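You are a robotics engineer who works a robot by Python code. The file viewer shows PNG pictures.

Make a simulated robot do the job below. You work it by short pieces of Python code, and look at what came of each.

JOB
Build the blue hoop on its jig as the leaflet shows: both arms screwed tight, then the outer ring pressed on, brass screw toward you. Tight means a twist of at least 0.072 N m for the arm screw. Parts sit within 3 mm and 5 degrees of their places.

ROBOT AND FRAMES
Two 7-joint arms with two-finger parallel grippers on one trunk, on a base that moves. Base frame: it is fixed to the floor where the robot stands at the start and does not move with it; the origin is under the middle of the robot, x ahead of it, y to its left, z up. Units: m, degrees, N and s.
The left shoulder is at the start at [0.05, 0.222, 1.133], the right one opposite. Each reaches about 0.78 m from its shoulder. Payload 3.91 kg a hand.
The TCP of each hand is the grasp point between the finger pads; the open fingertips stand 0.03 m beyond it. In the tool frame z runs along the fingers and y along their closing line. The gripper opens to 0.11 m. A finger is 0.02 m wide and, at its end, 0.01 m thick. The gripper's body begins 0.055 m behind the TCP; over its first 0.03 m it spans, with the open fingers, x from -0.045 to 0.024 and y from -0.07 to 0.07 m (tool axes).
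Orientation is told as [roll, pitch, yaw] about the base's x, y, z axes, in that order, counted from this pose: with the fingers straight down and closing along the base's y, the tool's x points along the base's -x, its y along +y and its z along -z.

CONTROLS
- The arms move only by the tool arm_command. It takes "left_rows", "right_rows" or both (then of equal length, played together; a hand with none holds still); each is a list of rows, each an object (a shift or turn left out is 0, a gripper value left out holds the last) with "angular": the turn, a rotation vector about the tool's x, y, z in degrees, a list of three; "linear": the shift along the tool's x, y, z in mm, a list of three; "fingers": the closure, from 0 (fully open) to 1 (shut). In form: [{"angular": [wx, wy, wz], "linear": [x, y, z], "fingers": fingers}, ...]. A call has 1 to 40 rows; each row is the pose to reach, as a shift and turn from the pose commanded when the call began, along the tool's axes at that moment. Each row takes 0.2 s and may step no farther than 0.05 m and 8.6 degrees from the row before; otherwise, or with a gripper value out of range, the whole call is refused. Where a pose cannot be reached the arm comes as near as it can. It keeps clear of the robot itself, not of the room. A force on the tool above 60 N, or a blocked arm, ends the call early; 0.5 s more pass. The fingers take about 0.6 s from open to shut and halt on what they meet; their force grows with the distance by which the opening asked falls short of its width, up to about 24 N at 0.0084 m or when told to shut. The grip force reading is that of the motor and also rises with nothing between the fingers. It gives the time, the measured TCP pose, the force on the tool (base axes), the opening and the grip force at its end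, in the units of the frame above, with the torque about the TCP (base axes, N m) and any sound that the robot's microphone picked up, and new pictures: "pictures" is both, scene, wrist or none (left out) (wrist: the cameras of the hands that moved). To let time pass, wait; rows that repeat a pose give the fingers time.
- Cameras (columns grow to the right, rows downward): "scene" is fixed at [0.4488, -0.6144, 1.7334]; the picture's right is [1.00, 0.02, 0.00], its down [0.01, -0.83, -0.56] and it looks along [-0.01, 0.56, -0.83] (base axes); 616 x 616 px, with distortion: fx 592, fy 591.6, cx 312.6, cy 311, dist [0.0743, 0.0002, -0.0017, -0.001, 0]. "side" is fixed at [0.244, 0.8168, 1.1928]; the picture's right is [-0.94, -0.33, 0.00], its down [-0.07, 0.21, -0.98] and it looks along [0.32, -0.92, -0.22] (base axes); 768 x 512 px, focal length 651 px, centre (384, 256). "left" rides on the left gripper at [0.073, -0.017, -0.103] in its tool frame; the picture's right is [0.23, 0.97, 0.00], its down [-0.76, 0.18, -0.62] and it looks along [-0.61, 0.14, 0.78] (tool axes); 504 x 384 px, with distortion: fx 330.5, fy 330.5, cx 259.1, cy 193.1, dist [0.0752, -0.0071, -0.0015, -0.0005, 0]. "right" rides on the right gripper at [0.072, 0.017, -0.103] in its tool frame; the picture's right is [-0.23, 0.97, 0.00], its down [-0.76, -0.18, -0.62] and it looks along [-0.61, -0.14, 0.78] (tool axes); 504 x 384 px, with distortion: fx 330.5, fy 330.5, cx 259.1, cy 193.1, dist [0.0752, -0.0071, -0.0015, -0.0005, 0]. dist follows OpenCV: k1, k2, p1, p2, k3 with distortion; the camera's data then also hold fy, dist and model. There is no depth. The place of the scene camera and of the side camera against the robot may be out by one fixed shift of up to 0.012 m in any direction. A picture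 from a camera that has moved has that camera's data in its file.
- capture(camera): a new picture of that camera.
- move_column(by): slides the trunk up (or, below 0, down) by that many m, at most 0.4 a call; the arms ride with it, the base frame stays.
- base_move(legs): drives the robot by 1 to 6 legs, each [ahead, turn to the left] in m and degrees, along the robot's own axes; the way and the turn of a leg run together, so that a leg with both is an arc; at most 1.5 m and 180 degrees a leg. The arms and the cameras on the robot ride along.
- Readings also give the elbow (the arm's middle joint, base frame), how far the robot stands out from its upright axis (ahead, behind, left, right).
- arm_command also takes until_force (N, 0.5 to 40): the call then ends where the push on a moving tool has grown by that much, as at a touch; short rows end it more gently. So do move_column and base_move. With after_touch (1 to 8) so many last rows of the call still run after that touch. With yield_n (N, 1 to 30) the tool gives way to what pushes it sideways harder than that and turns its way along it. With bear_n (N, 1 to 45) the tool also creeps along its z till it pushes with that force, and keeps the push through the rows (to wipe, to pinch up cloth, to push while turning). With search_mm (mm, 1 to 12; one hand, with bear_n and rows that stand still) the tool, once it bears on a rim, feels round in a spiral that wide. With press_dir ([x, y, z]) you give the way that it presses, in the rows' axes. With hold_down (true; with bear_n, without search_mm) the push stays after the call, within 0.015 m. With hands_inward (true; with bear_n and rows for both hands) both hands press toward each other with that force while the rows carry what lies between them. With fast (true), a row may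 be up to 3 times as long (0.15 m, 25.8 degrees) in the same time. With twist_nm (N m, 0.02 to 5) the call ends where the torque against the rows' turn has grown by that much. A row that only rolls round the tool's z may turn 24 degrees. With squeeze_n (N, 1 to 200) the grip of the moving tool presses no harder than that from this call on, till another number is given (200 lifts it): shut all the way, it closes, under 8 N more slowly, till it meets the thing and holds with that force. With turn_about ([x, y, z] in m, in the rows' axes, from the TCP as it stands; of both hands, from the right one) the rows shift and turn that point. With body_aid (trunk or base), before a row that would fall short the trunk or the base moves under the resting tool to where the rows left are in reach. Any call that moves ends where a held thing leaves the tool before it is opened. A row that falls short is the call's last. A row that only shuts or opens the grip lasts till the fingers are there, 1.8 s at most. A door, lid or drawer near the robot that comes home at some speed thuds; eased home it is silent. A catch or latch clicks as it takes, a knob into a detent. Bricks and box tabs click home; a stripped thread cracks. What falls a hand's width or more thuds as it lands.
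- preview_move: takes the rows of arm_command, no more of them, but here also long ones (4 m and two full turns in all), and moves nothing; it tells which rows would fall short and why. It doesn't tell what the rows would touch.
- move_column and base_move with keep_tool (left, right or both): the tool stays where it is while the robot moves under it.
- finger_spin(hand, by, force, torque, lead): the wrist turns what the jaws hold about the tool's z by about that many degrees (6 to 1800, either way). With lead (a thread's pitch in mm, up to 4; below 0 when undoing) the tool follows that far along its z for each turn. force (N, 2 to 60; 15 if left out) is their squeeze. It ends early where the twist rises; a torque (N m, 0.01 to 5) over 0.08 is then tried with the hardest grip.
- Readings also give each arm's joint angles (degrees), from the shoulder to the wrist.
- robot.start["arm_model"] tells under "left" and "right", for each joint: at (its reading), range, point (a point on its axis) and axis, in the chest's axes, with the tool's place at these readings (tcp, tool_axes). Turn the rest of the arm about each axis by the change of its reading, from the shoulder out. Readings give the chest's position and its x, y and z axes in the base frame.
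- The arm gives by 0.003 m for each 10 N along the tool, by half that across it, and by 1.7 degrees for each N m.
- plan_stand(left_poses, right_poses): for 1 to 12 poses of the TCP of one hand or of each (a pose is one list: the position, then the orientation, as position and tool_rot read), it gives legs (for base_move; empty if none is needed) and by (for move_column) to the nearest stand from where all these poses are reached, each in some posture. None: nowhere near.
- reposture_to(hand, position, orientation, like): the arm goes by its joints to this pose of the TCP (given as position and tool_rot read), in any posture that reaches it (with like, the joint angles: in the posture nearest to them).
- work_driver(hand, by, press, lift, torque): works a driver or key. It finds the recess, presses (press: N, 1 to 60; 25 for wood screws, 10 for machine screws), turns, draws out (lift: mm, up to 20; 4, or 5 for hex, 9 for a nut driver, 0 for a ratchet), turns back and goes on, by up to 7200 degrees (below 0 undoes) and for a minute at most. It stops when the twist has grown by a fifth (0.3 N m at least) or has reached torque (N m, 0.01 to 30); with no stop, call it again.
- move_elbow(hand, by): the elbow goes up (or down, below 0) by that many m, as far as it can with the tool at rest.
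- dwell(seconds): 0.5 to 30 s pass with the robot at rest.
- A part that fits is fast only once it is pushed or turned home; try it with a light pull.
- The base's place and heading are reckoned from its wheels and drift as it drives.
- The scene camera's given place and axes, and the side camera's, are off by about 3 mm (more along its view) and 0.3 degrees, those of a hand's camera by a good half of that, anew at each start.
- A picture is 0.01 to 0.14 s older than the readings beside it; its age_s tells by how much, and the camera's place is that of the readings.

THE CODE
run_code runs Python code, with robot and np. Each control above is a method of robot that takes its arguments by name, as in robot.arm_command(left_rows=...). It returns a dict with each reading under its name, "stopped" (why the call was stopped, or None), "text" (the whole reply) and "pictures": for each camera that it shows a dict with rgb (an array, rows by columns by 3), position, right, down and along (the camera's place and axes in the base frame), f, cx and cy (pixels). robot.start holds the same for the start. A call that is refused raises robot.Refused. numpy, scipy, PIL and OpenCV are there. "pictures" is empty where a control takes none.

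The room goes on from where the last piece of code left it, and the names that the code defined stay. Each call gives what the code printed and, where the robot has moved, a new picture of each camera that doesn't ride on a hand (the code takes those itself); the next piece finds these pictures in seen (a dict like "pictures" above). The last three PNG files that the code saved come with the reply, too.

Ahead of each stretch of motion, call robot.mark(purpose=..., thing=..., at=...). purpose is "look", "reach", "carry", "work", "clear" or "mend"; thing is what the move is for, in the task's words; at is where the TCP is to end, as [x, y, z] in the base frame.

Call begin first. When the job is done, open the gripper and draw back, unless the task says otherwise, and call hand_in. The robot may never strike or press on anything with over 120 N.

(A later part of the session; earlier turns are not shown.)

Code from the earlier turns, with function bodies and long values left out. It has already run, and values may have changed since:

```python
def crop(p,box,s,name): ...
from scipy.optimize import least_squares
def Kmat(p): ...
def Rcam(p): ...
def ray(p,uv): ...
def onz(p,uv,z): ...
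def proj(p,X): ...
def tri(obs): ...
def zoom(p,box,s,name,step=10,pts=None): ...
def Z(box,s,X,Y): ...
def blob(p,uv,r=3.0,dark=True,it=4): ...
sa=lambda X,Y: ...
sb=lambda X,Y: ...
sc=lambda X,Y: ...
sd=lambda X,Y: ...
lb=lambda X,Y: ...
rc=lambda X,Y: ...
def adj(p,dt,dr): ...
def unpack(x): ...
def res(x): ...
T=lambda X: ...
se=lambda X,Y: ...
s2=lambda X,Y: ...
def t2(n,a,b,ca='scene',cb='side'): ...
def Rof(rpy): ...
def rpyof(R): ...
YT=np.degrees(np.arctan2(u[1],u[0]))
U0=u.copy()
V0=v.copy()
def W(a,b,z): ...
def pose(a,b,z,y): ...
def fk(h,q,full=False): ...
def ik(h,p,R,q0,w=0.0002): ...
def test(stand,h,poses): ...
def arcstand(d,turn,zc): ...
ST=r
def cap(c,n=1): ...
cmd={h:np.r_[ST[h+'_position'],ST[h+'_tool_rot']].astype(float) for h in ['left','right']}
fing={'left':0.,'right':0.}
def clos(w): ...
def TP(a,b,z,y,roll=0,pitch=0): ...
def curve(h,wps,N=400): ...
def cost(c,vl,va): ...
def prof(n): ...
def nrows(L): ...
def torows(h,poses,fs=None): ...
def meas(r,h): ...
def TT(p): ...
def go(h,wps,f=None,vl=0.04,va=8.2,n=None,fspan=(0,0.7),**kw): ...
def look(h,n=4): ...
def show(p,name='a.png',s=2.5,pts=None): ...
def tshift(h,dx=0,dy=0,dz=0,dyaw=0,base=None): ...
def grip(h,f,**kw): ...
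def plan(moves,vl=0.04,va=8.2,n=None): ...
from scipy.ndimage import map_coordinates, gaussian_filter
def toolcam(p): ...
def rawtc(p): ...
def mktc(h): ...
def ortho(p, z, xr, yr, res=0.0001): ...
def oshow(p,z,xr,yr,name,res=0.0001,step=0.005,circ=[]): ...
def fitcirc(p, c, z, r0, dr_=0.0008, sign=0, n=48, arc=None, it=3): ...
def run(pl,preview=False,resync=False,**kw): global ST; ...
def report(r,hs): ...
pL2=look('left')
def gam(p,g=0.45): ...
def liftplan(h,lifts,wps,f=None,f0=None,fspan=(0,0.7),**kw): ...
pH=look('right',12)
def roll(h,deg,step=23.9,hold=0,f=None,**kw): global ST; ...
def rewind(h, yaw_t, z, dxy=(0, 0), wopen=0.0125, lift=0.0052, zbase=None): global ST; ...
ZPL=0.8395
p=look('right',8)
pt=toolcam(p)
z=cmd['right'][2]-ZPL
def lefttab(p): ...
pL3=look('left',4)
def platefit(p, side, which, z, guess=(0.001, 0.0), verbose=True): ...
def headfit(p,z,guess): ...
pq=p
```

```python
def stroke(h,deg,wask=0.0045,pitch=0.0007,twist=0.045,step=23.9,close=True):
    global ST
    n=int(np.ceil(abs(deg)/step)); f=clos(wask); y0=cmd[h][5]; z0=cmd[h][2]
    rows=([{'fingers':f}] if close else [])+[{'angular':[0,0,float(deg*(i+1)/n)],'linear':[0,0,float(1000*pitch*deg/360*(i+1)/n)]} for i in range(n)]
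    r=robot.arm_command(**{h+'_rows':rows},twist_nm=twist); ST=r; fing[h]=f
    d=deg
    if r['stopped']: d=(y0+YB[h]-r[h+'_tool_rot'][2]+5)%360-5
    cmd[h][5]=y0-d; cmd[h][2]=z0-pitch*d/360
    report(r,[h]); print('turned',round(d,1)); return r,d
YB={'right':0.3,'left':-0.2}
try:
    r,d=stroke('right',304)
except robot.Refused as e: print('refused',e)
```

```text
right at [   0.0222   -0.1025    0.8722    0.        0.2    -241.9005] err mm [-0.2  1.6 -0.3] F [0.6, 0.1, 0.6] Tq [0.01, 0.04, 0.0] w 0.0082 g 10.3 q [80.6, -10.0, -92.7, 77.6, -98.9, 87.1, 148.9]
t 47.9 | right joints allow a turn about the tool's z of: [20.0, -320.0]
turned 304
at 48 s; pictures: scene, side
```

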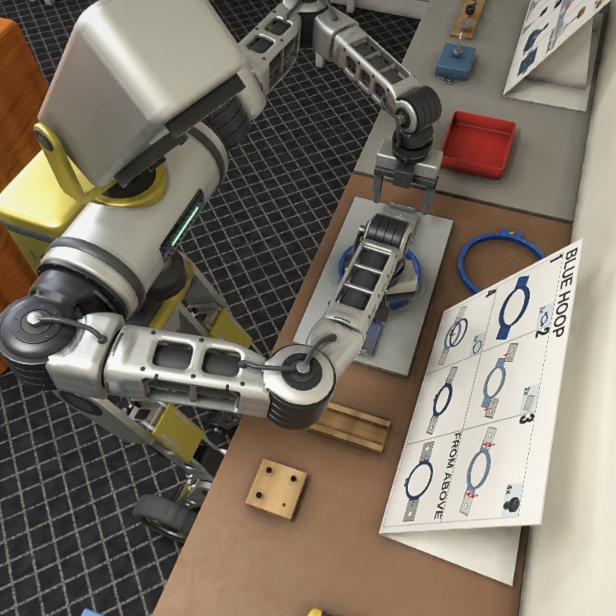

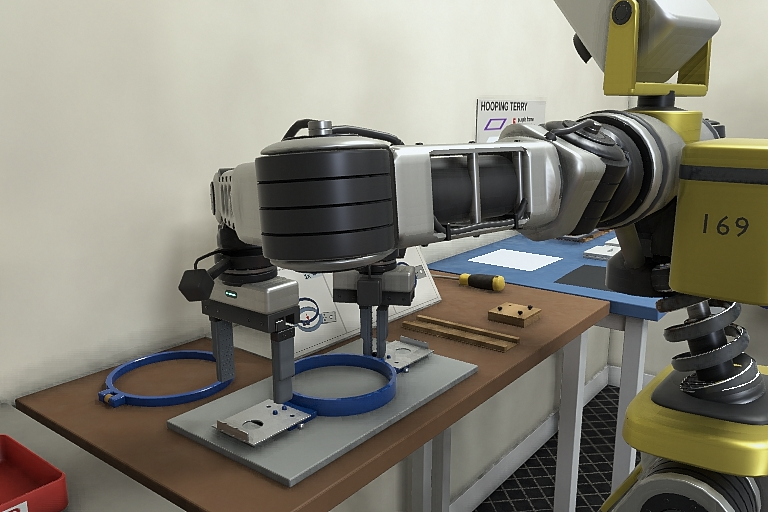

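```python
def headh(p,side,which,z,name=None):
    hole=platefit(p,side,which,z,verbose=False); e=headfit(p,z,(hole[0]-0.002,hole[1]))
    print('hole',np.round(hole*1000,2),'head edges rel. to hole',np.round((e-hole[0])*1000,2))
    if name: oshow(gam(toolcam(p),0.7),z,(-0.015,0.03),(-0.04,0.04),name,0.00006,circ=[(hole[0],hole[1],0.003)])
    return hole,e
headh(pq,-1,1,0.0336)
r=rewind('right',62,cmd['right'][2],zbase=ZPL+0.030)
p=look('right',8); headh(p,-1,1,cmd['right'][2]-ZPL,'a.png')
```

```text
hole [1.06 0.25] head edges rel. to hole [-8.1  2.4]
right at [ 0.0217 -0.1027  0.872  -0.1    -0.2    62.3995] err mm [-0.7  1.5 -0.5] F [0.5, -0.4, 0.6] Tq [0.01, 0.0, -0.01] w 0.0122 g 0.1 q [86.4, -10.3, -98.8, 77.8, -91.8, 81.2, -155.0]
t 51.6 | right joints allow a turn about the tool's z of: [330.0, -10.0]
hole [1.32 0.27] head edges rel. to hole [-7.2  2.8]
at 52 s; pictures: scene, side, a.png
```

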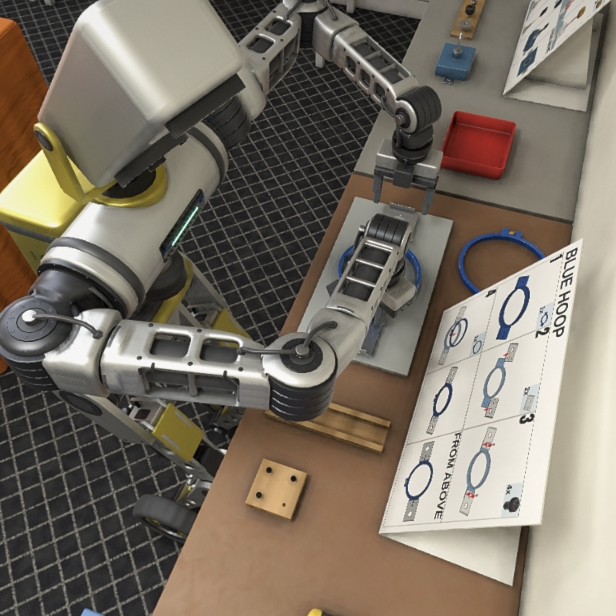

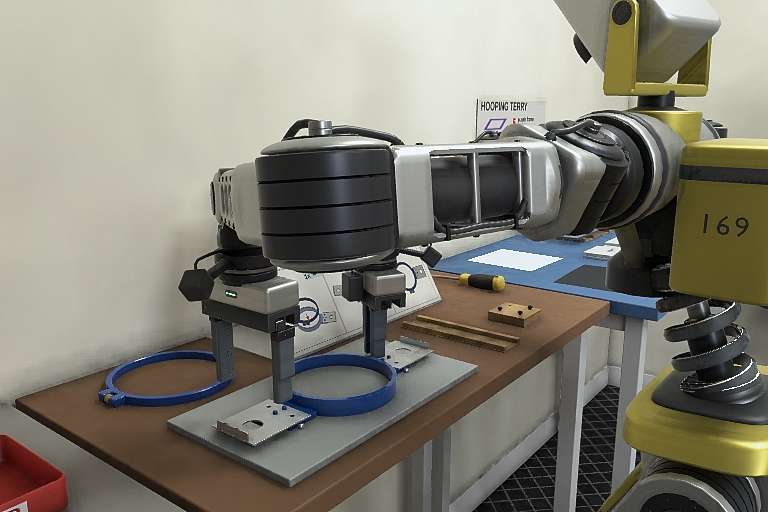

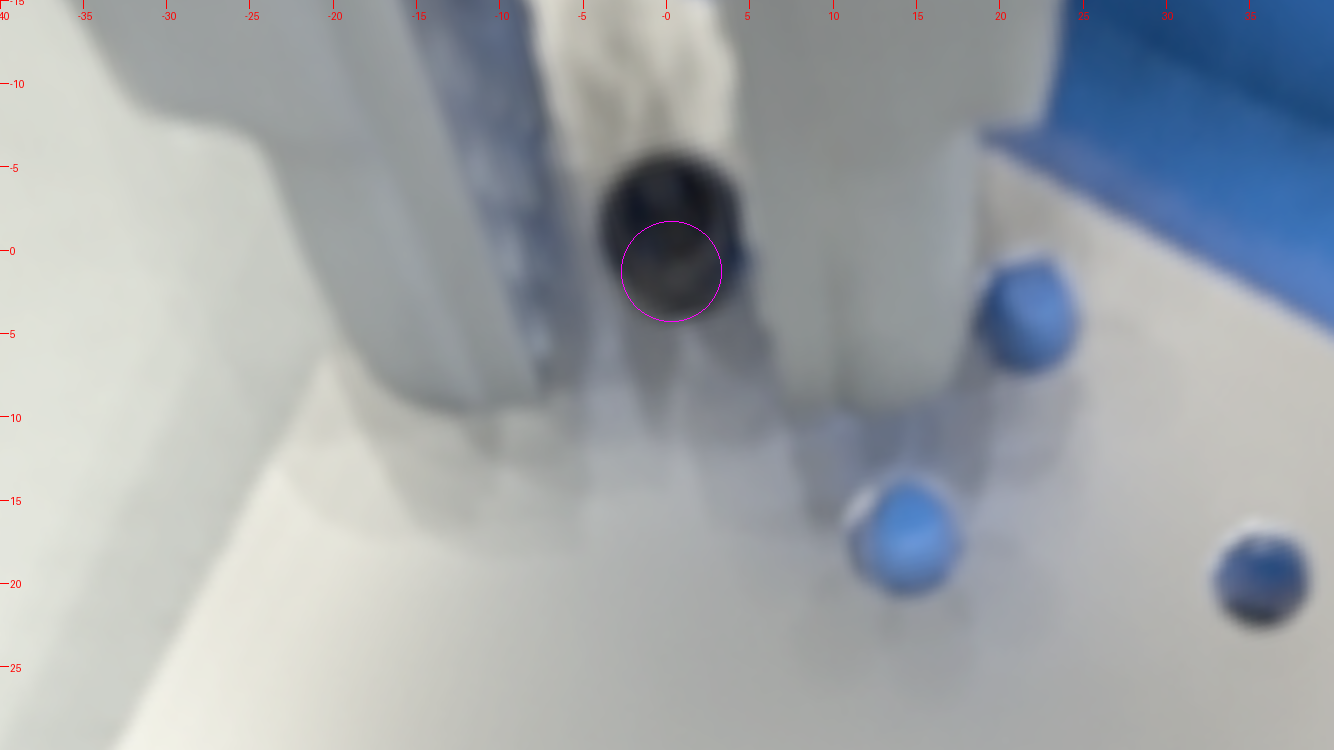

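```python
for i in range(2):
    r,d=stroke('right',304)
    if r['stopped']: break
    r=rewind('right',62,cmd['right'][2],zbase=ZPL+0.030)
    p=look('right',8); headh(p,-1,1,cmd['right'][2]-ZPL,'a.png')
print(cmd['right'])
```

```text
right at [   0.022    -0.104     0.8709    0.        0.1    -242.0005] err mm [-0.8  0.2 -1. ] F [-0.7, 0.2, -0.1] Tq [0.04, -0.01, -0.02] w 0.0081 g 17.4 q [79.3, -9.8, -91.5, 77.7, -100.5, 88.1, 148.8]
t 54.9 | right joints allow a turn about the tool's z of: [20.0, -320.0]
turned 304
right at [ 0.022  -0.1039  0.8709  0.      0.2    62.3995] err mm [-0.8  0.3 -1. ] F [-0.2, -0.4, 0.2] Tq [0.01, 0.02, 0.01] w 0.0127 g 0.1 q [86.1, -10.6, -98.8, 77.4, -92.0, 81.5, -155.0]
t 58.8 | right joints allow a turn about the tool's z of: [330.0, -10.0]
hole [1.   0.06] head edges rel. to hole [-7.   3.1]
right at [   0.0227   -0.1027    0.8696    0.1       0.1    -241.8005] err mm [ 0.2  1.2 -1.7] F [0.4, 0.0, -0.2] Tq [-0.02, 0.02, 0.0] w 0.0082 g 11.0 q [80.0, -10.0, -91.9, 77.4, -99.5, 87.9, 148.6]
t 62.4 | right joints allow a turn about the tool's z of: [20.0, -320.0]
turned 304
right at [ 0.0233 -0.1032  0.8713  0.      0.1    62.4995] err mm [ 0.6  0.5 -0. ] F [0.3, -0.7, 0.4] Tq [0.0, -0.01, 0.0] w 0.0125 g 0.1 q [86.2, -10.4, -98.7, 77.6, -91.9, 81.5, -155.2]
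t 65.9 | right joints allow a turn about the tool's z of: [330.0, -10.0]
hole [1.11 0.78] head edges rel. to hole [-6.7  3.4]
[ 0.5464 -0.0249  0.8713  0.      0.     43.1005]
at 66 s; pictures: scene, side, a.png
```

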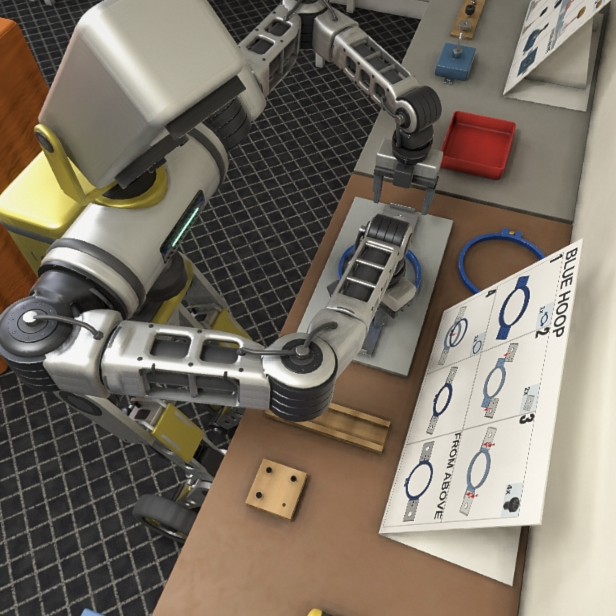

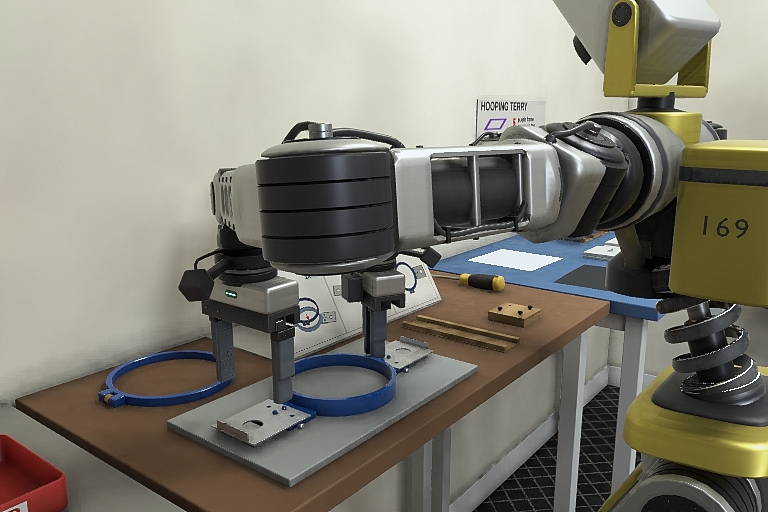

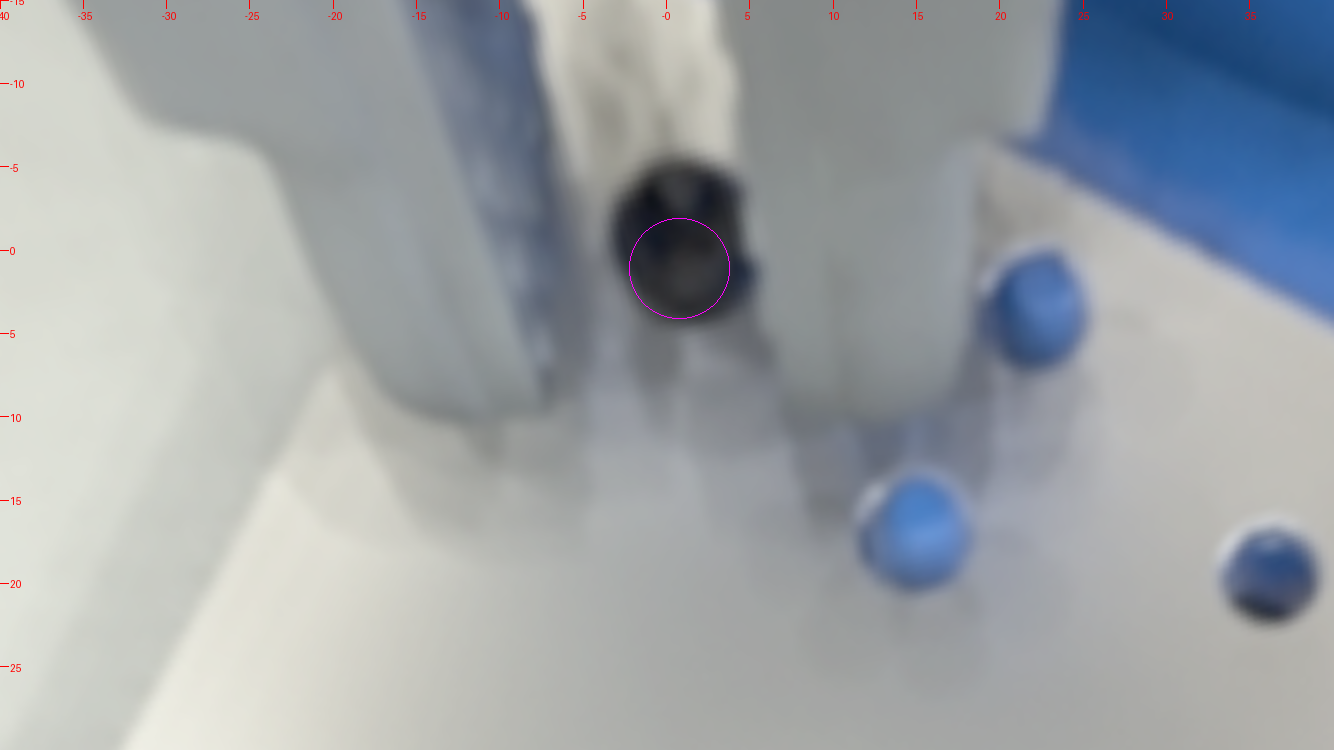

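```python
for i in range(3):
    r,d=stroke('right',304)
    if r['stopped']: break
    r=rewind('right',62,max(cmd['right'][2],0.8708),zbase=ZPL+0.0305)
    p=look('right',8); headh(p,-1,1,cmd['right'][2]-ZPL-0.0003,'a.png')
print(cmd['right'])
```

```text
right at [   0.0232   -0.1027    0.8709   -0.1       0.     -218.9005] err mm [0.7 1.  0.1] F [-0.1, 0.6, -0.2] Tq [-0.02, -0.01, -0.03] w 0.008 g 17.4 q [79.7, -9.9, -92.4, 77.4, -99.7, 87.2, 125.6]
t 69.7 | right joints allow a turn about the tool's z of: [50.0, -290.0] / stopped in row 14 (right hand): the torque grew by the amount asked; the commanded pose is now the measured one
turned 281.2
[   0.5464   -0.0249    0.8708    0.        0.     -238.1   ]
at 70 s; pictures: scene, side
```

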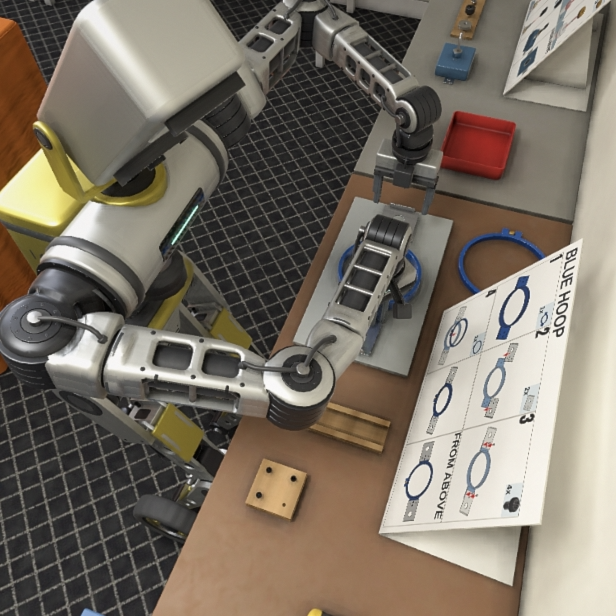

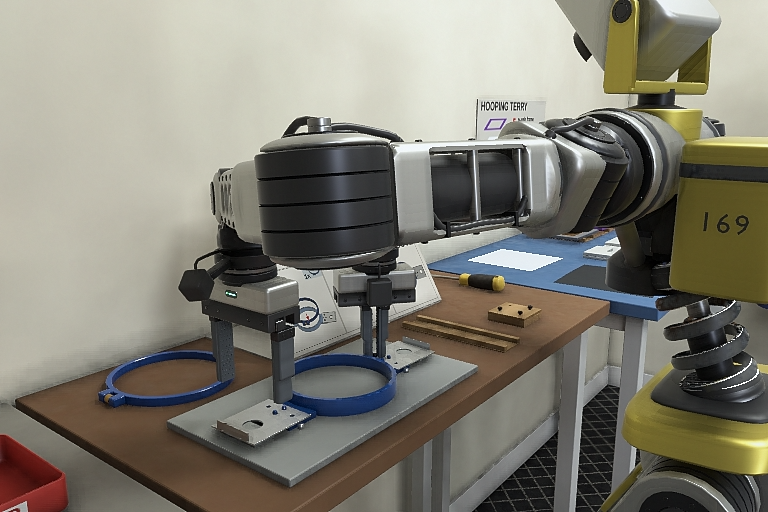

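```python
r=robot.dwell(seconds=0.6); ST=r; print(r['text'])
p=look('right',12); pt=toolcam(p); z=cmd['right'][2]-ZPL-0.0003
oshow(gam(pt,0.7),z,(-0.03,0.035),(-0.04,0.04),'a.png',0.00006,circ=[(0.0014,0.00025,0.004)])
sd8=cap('side',12); zoom(sd8,(350,325,420,375),16,'c.png',5)
```

```text
t: 70.3
left_position: [0.6049, 0.2169, 0.9115]
left_tool_rot: [0.2, -0.2, -108.6]
left_force: [0.4, -0.3, 1.1]
left_mean force: [-0.06, 0.31, 0.01]
left_wrist_torque: [0.0, 0.0, 0.0]
left_width: 0.0858
left_gripper_force: 0.0
left_joint angles: [114.0, 86.7, -120.5, 119.2, -92.0, 83.5, 123.6]
left_elbow: [0.4121, 0.4323, 1.1326]
right_position: [0.5471, -0.0239, 0.8709]
right_tool_rot: [0.0, 0.0, 122.2]
right_force: [0.6, -0.5, -0.5]
right_mean force: [-0.34, 0.24, 0.36]
right_wrist_torque: [0.04, 0.0, -0.01]
right_width: 0.0079
right_gripper_force: 17.8
right_joint angles: [79.7, -9.9, -92.4, 77.4, -99.7, 87.2, 125.6]
right_elbow: [0.4203, -0.2831, 1.0775]
trunk travel left (down, up): [-0.372, 0.111]
robot x, y, heading: [0.156, -0.0263, -20.0]
stands out: [0.437, 0.293, 0.58, 0.293]
chest position: [0.157, -0.0265, 1.1306]
chest axes: [[0.9399, -0.3414, 0.0], [0.3414, 0.9399, 0.0], [0.0, 0.0, 1.0]]
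at 70 s; pictures: scene, side, a.png, c.png
```

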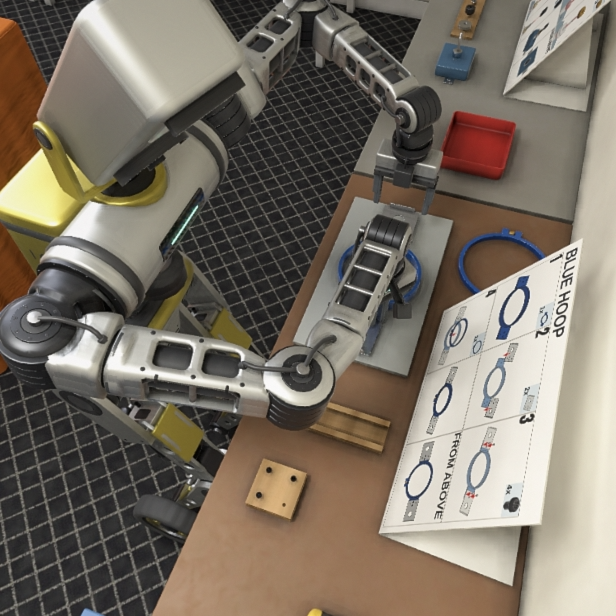

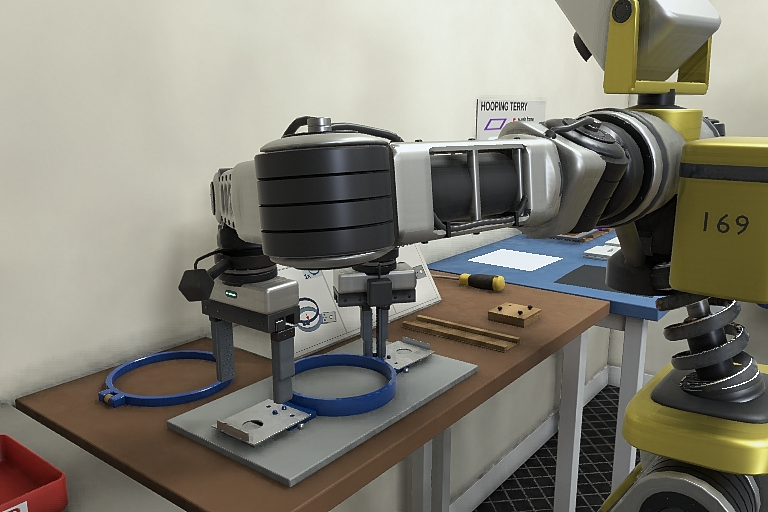

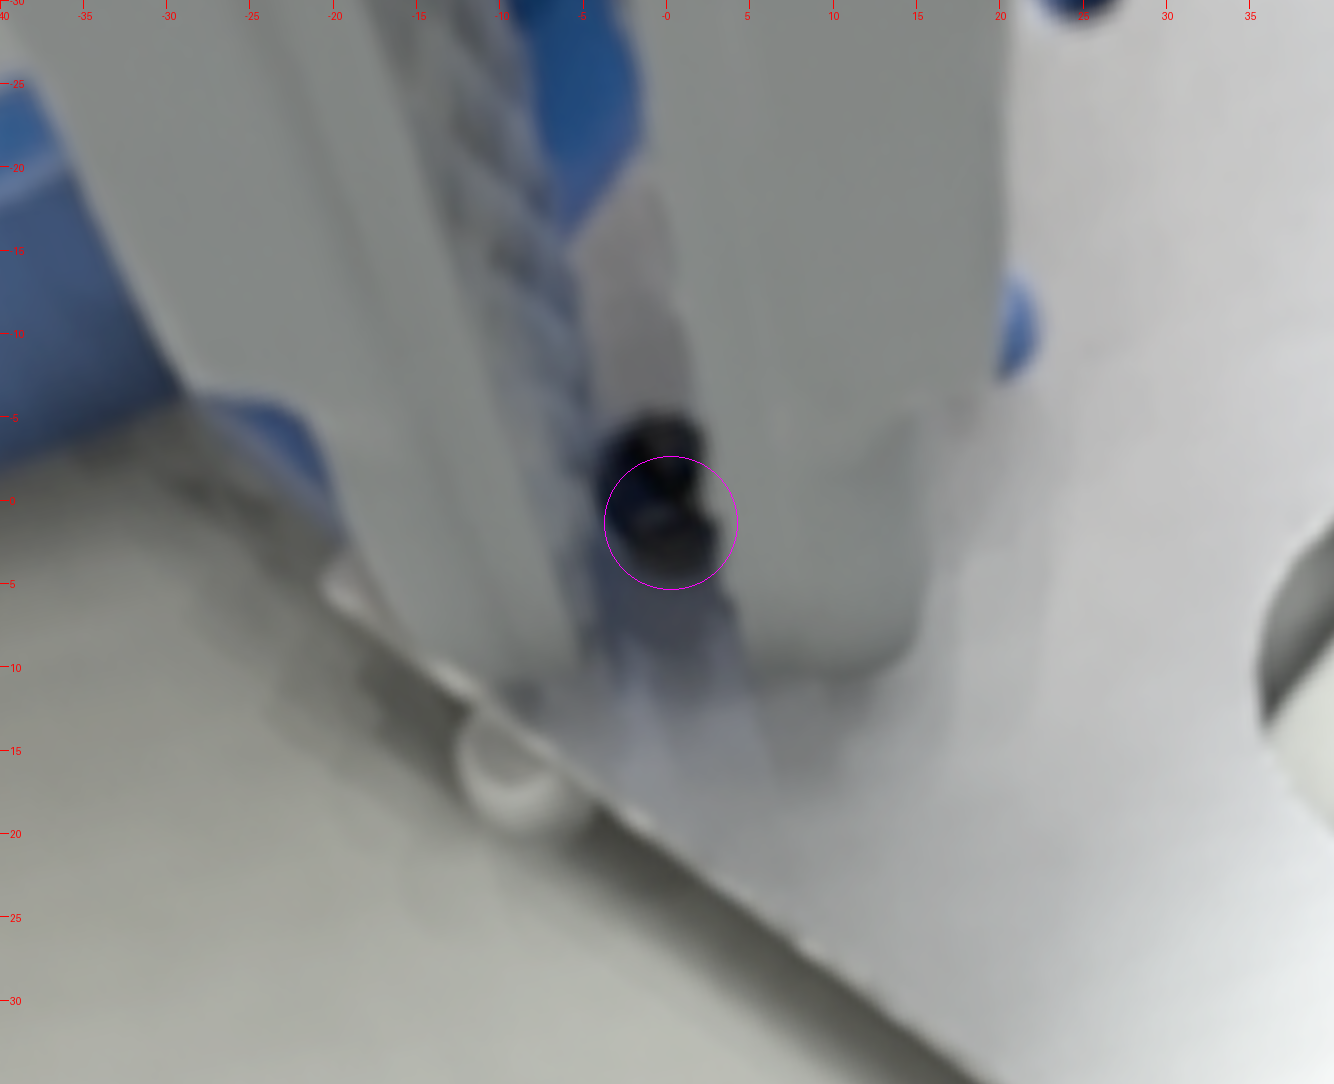

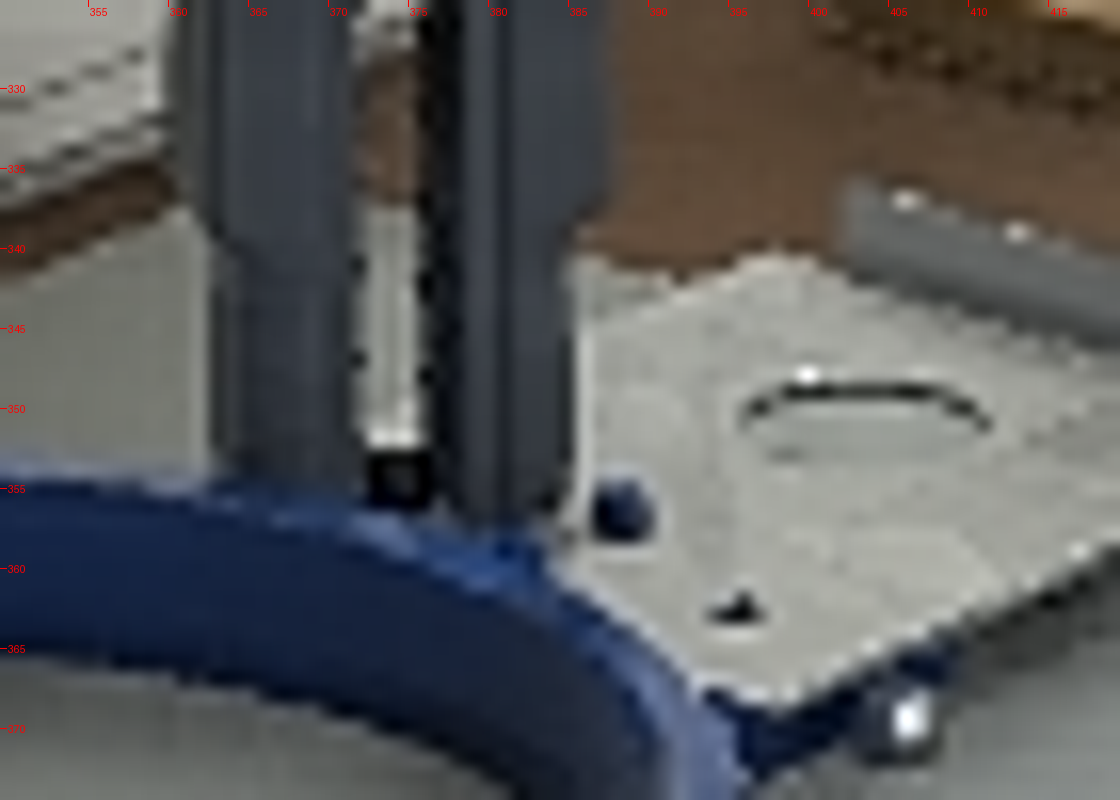

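```python
cmd['right']=np.r_[0.5467,-0.0246,0.8705,0,0,cmd['right'][5]]
r=rewind('right',62,0.8720,zbase=ZPL+0.0315)
p=look('right',12); pt=toolcam(p); z=0.8715-ZPL
headh(p,-1,1,z)
def edgefit(pt,z,a,b,w=0.0015,n=30,sign=0):
    img=pt['rgb'].astype(float); a=np.array(a);b=np.array(b)
    for it in range(2):
        d=(b-a)/np.linalg.norm(b-a); nn=np.array([-d[1],d[0]]); ts=np.linspace(0,1,n); ws=np.linspace(-w,w,41)
        G=a+ts[:,None,None]*(b-a)+ws[None,:,None]*nn; G3=np.concatenate([G,np.full((n,41,1),z)],-1)
        uv=proj(pt,G3.reshape(-1,3)); val=np.stack([map_coordinates(img[...,j],[uv[:,1],uv[:,0]],order=3,mode='nearest') for j in range(3)],-1).reshape(n,41,3)
        gr=np.gradient(gaussian_filter(val,(0,1.5,0)),axis=1); m=np.linalg.norm(gr,axis=2) if sign==0 else sign*gr.sum(2)
        off=ws[m.argmax(1)]; s=least_squares(lambda x:(x[0]+x[1]*ts-off)*1000,[0,0],loss='soft_l1',f_scale=0.1,x_scale=0.001)
        a,b=a+s.x[0]*nn,b+(s.x[0]+s.x[1])*nn
    return a,b,np.median(np.abs(s.fun))
oshow(gam(pt,0.8),z,(-0.025,0.06),(-0.05,0.065),'a.png',0.00008)
oshow(gam(toolcam(pq),0.8),0.0336,(-0.025,0.06),(-0.05,0.065),'b.png',0.00008)
```

```text
right at [ 0.0234 -0.1038  0.871   0.      0.1    62.2995] err mm [ 0.2 -0.4 -1. ] F [-0.7, 0.5, 0.1] Tq [-0.02, 0.02, -0.02] w 0.0119 g 0.1 q [85.8, -10.4, -98.8, 77.5, -92.3, 81.4, -155.0]
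t 74.0 | right joints allow a turn about the tool's z of: [330.0, -10.0]
hole [0.07 1.22] head edges rel. to hole [-4.8  5. ]
at 74 s; pictures: scene, side, a.png, b.png
```

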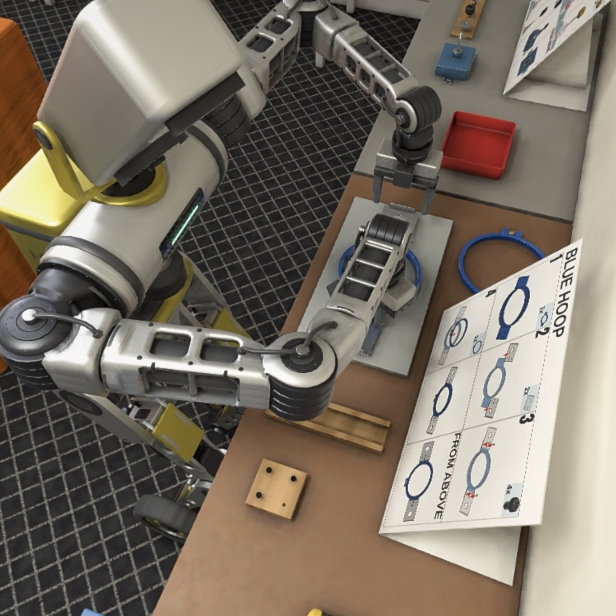

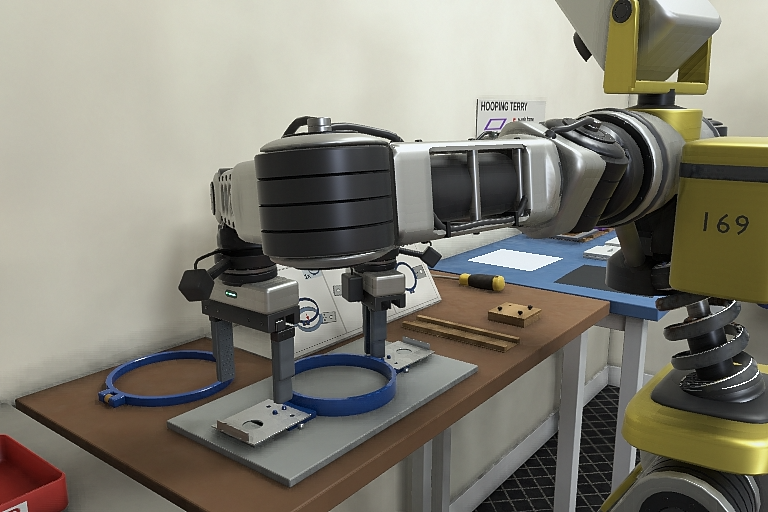

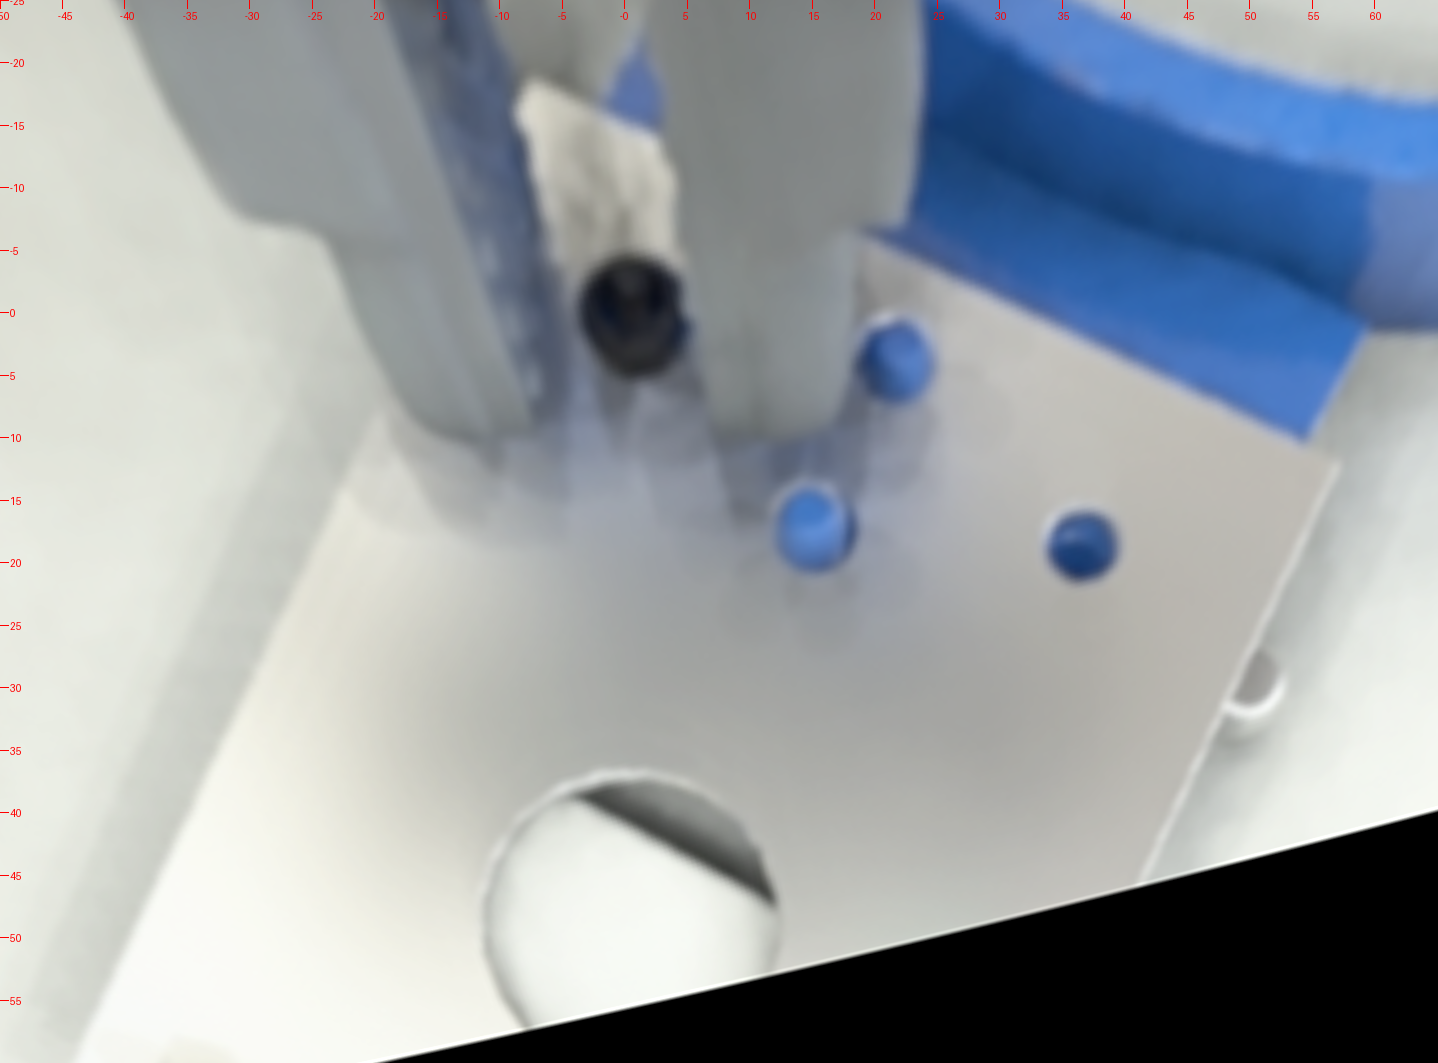

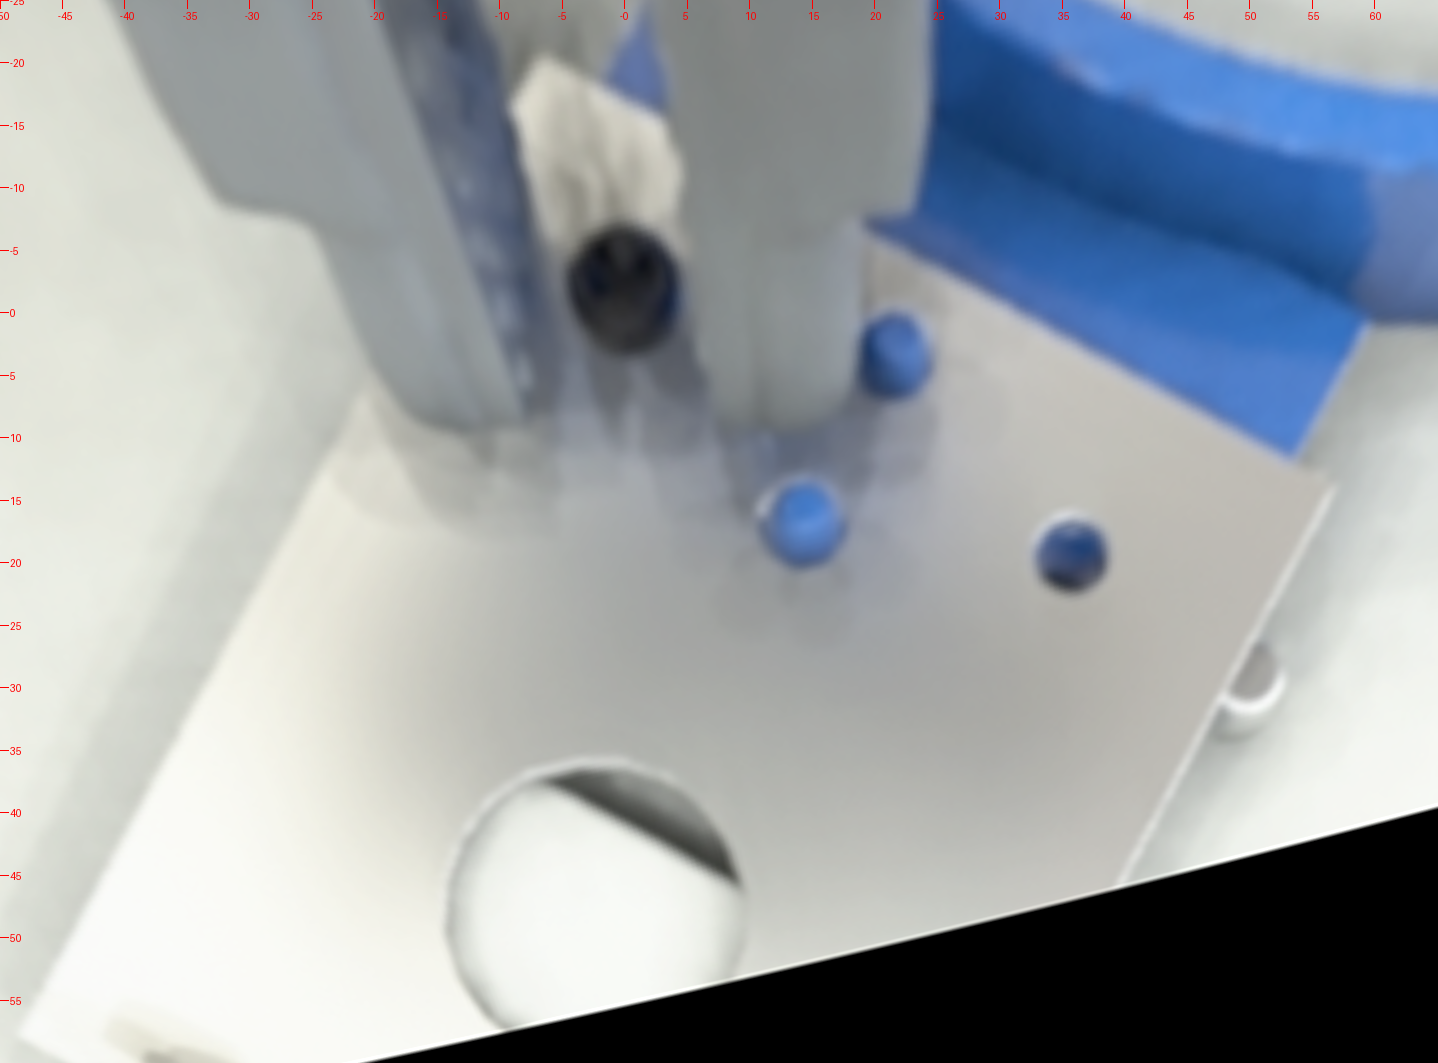

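```python
def plateang(p,z,a=(-0.0045,0.023),b=(0.0095,0.052)):
    pt=toolcam(p); A,B,e=edgefit(pt,z,a,b); return np.degrees(np.arctan2(B[0]-A[0],B[1]-A[1])),e
print('before',plateang(pq,0.0336),'now',plateang(p,z))
robot.mark(purpose="mend",thing="turn the right arm back square on its pins",at=[float(cmd['right'][0]),float(cmd['right'][1]),0.870])
z0=cmd['right'][2]
r=go('right',[cmd['right']+[0,0,-0.003,0,0,0]],vl=0.001,until_force=3)
print(z0-cmd['right'][2])
p2=look('right',8); print(plateang(p2,0.031))
```

```text
before (np.float64(28.492949809134178), np.float64(0.03255115468636451)) now (np.float64(25.340414289357373), np.float64(0.006018616087484574))
right at [ 0.0228 -0.1049  0.8693  0.     -0.1    62.0995] err mm [-0.7 -1.2  0.3] F [0.3, -0.2, 3.8] Tq [0.0, 0.0, 0.03] w 0.0119 g 0.1 q [85.7, -10.5, -98.9, 77.4, -92.4, 81.2, -154.8]
t 75.1 | right joints allow a turn about the tool's z of: [330.0, -10.0]
0.0030000000000000027
(np.float64(25.55368882728873), np.float64(0.004670988598815618))
at 75 s; pictures: scene, side
```

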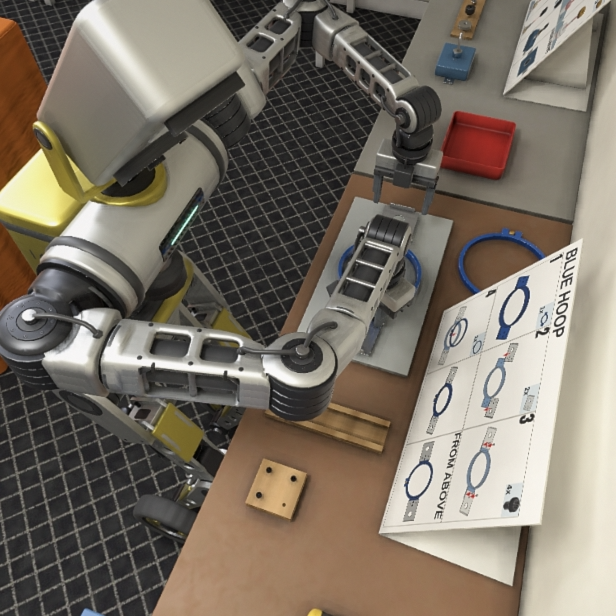

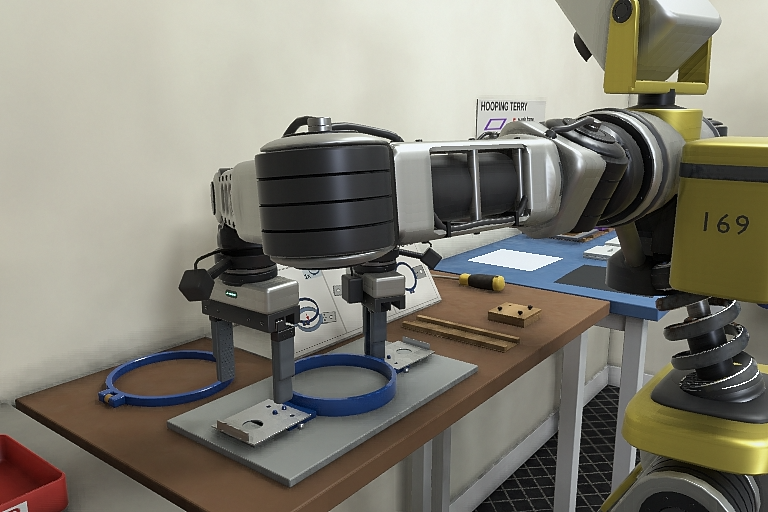

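```python
ZTOUCH={'right':0.8701}
def about(h,pt_tool,dyaw,base=None):
    b=(cmd[h] if base is None else base).copy(); Ra=Rof(b[3:]); c=b[:3]+Ra@np.array([*pt_tool,0]); b2=b.copy(); b2[5]+=dyaw
    b2[:3]=c-Rof(b2[3:])@np.array([*pt_tool,0]); return b2
cR=cmd['right'].copy()
t=about('right',(0.009,0.018),2.9)
r=go('right',[t],va=1.2)
p3=look('right',8); print(plateang(p3,0.031))
oshow(gam(toolcam(p3),0.8),0.031,(-0.025,0.06),(-0.05,0.065),'a.png',0.00008)
```

```text
right at [ 0.0234 -0.1029  0.8701  0.      0.2    64.8995] err mm [ 0.2 -0.5  1.1] F [-0.4, -2.0, 3.1] Tq [0.0, 0.02, 0.0] w 0.0119 g 0.0 q [85.7, -10.7, -98.9, 77.0, -92.3, 81.2, -157.7]
t 76.1 | right joints allow a turn about the tool's z of: [330.0, -10.0]
(np.float64(23.164024441728966), np.float64(0.028962981117803616))
at 76 s; pictures: scene, side, a.png
```

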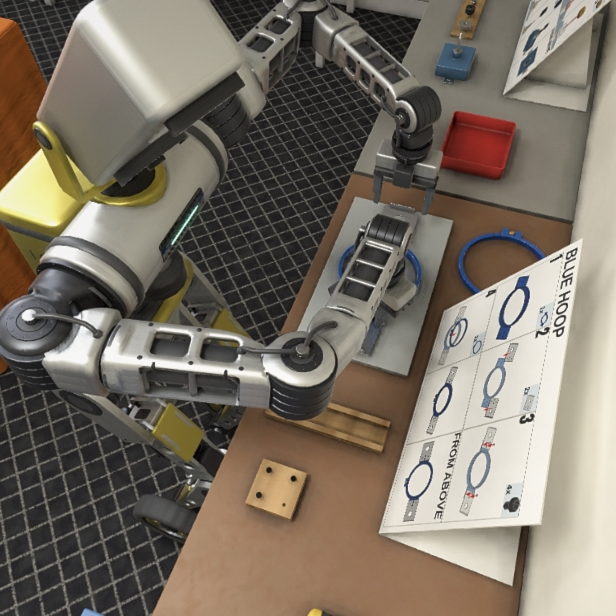

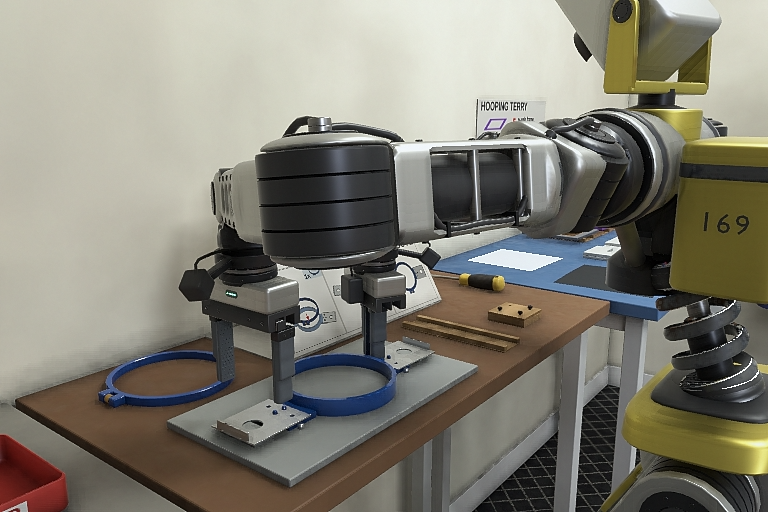

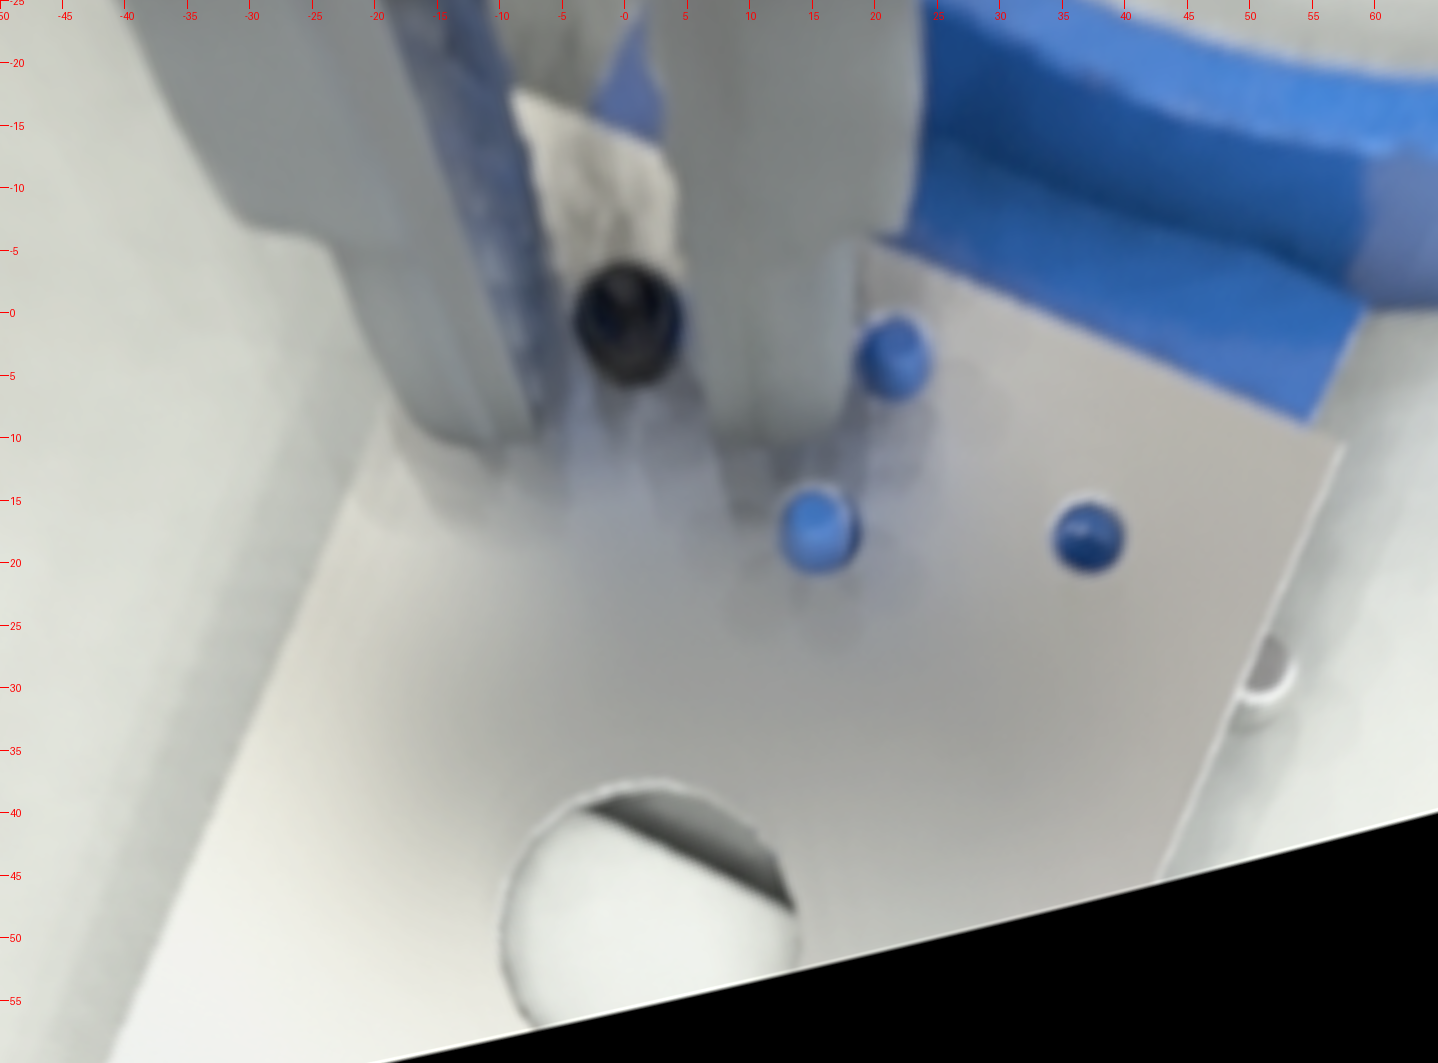

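```python
hRf2=cR.copy()
tc=T(cR[:3]); print(tc)
side=TP(tc[0]-0.020-0.0525,-0.160,0.8652,0)
robot.mark(purpose="mend",thing="nudge the right arm square on its pins",at=[float(x) for x in side[:3]])
r=run(liftplan('right',[0.004,0.011],[cmd['right']+[0,0,0.024,0,0,-5],side+[0,0,0.028,0,0,5],side+[0,0,0.012,0,0,0],side],vl=0.025))
p4=look('right',8); pt=toolcam(p4); z=0.031-(0.8701-0.8652)
oshow(gam(pt,0.8),z,(-0.075,0.02),(-0.03,0.10),'a.png',0.0001)
```

```text
[ 0.0231 -0.1035  0.869 ]
right at [-0.0495 -0.1611  0.8643  0.1    -0.1     0.3995] err mm [-0.4 -1.  -0.9] F [-0.3, 0.0, 0.7] Tq [0.0, -0.04, -0.03] w 0.0119 g 0.1 q [85.6, 0.3, -100.8, 103.9, -97.1, 80.5, -76.8]
t 78.9 | right joints allow a turn about the tool's z of: [260.0, -90.0]
at 79 s; pictures: scene, side, a.png
```

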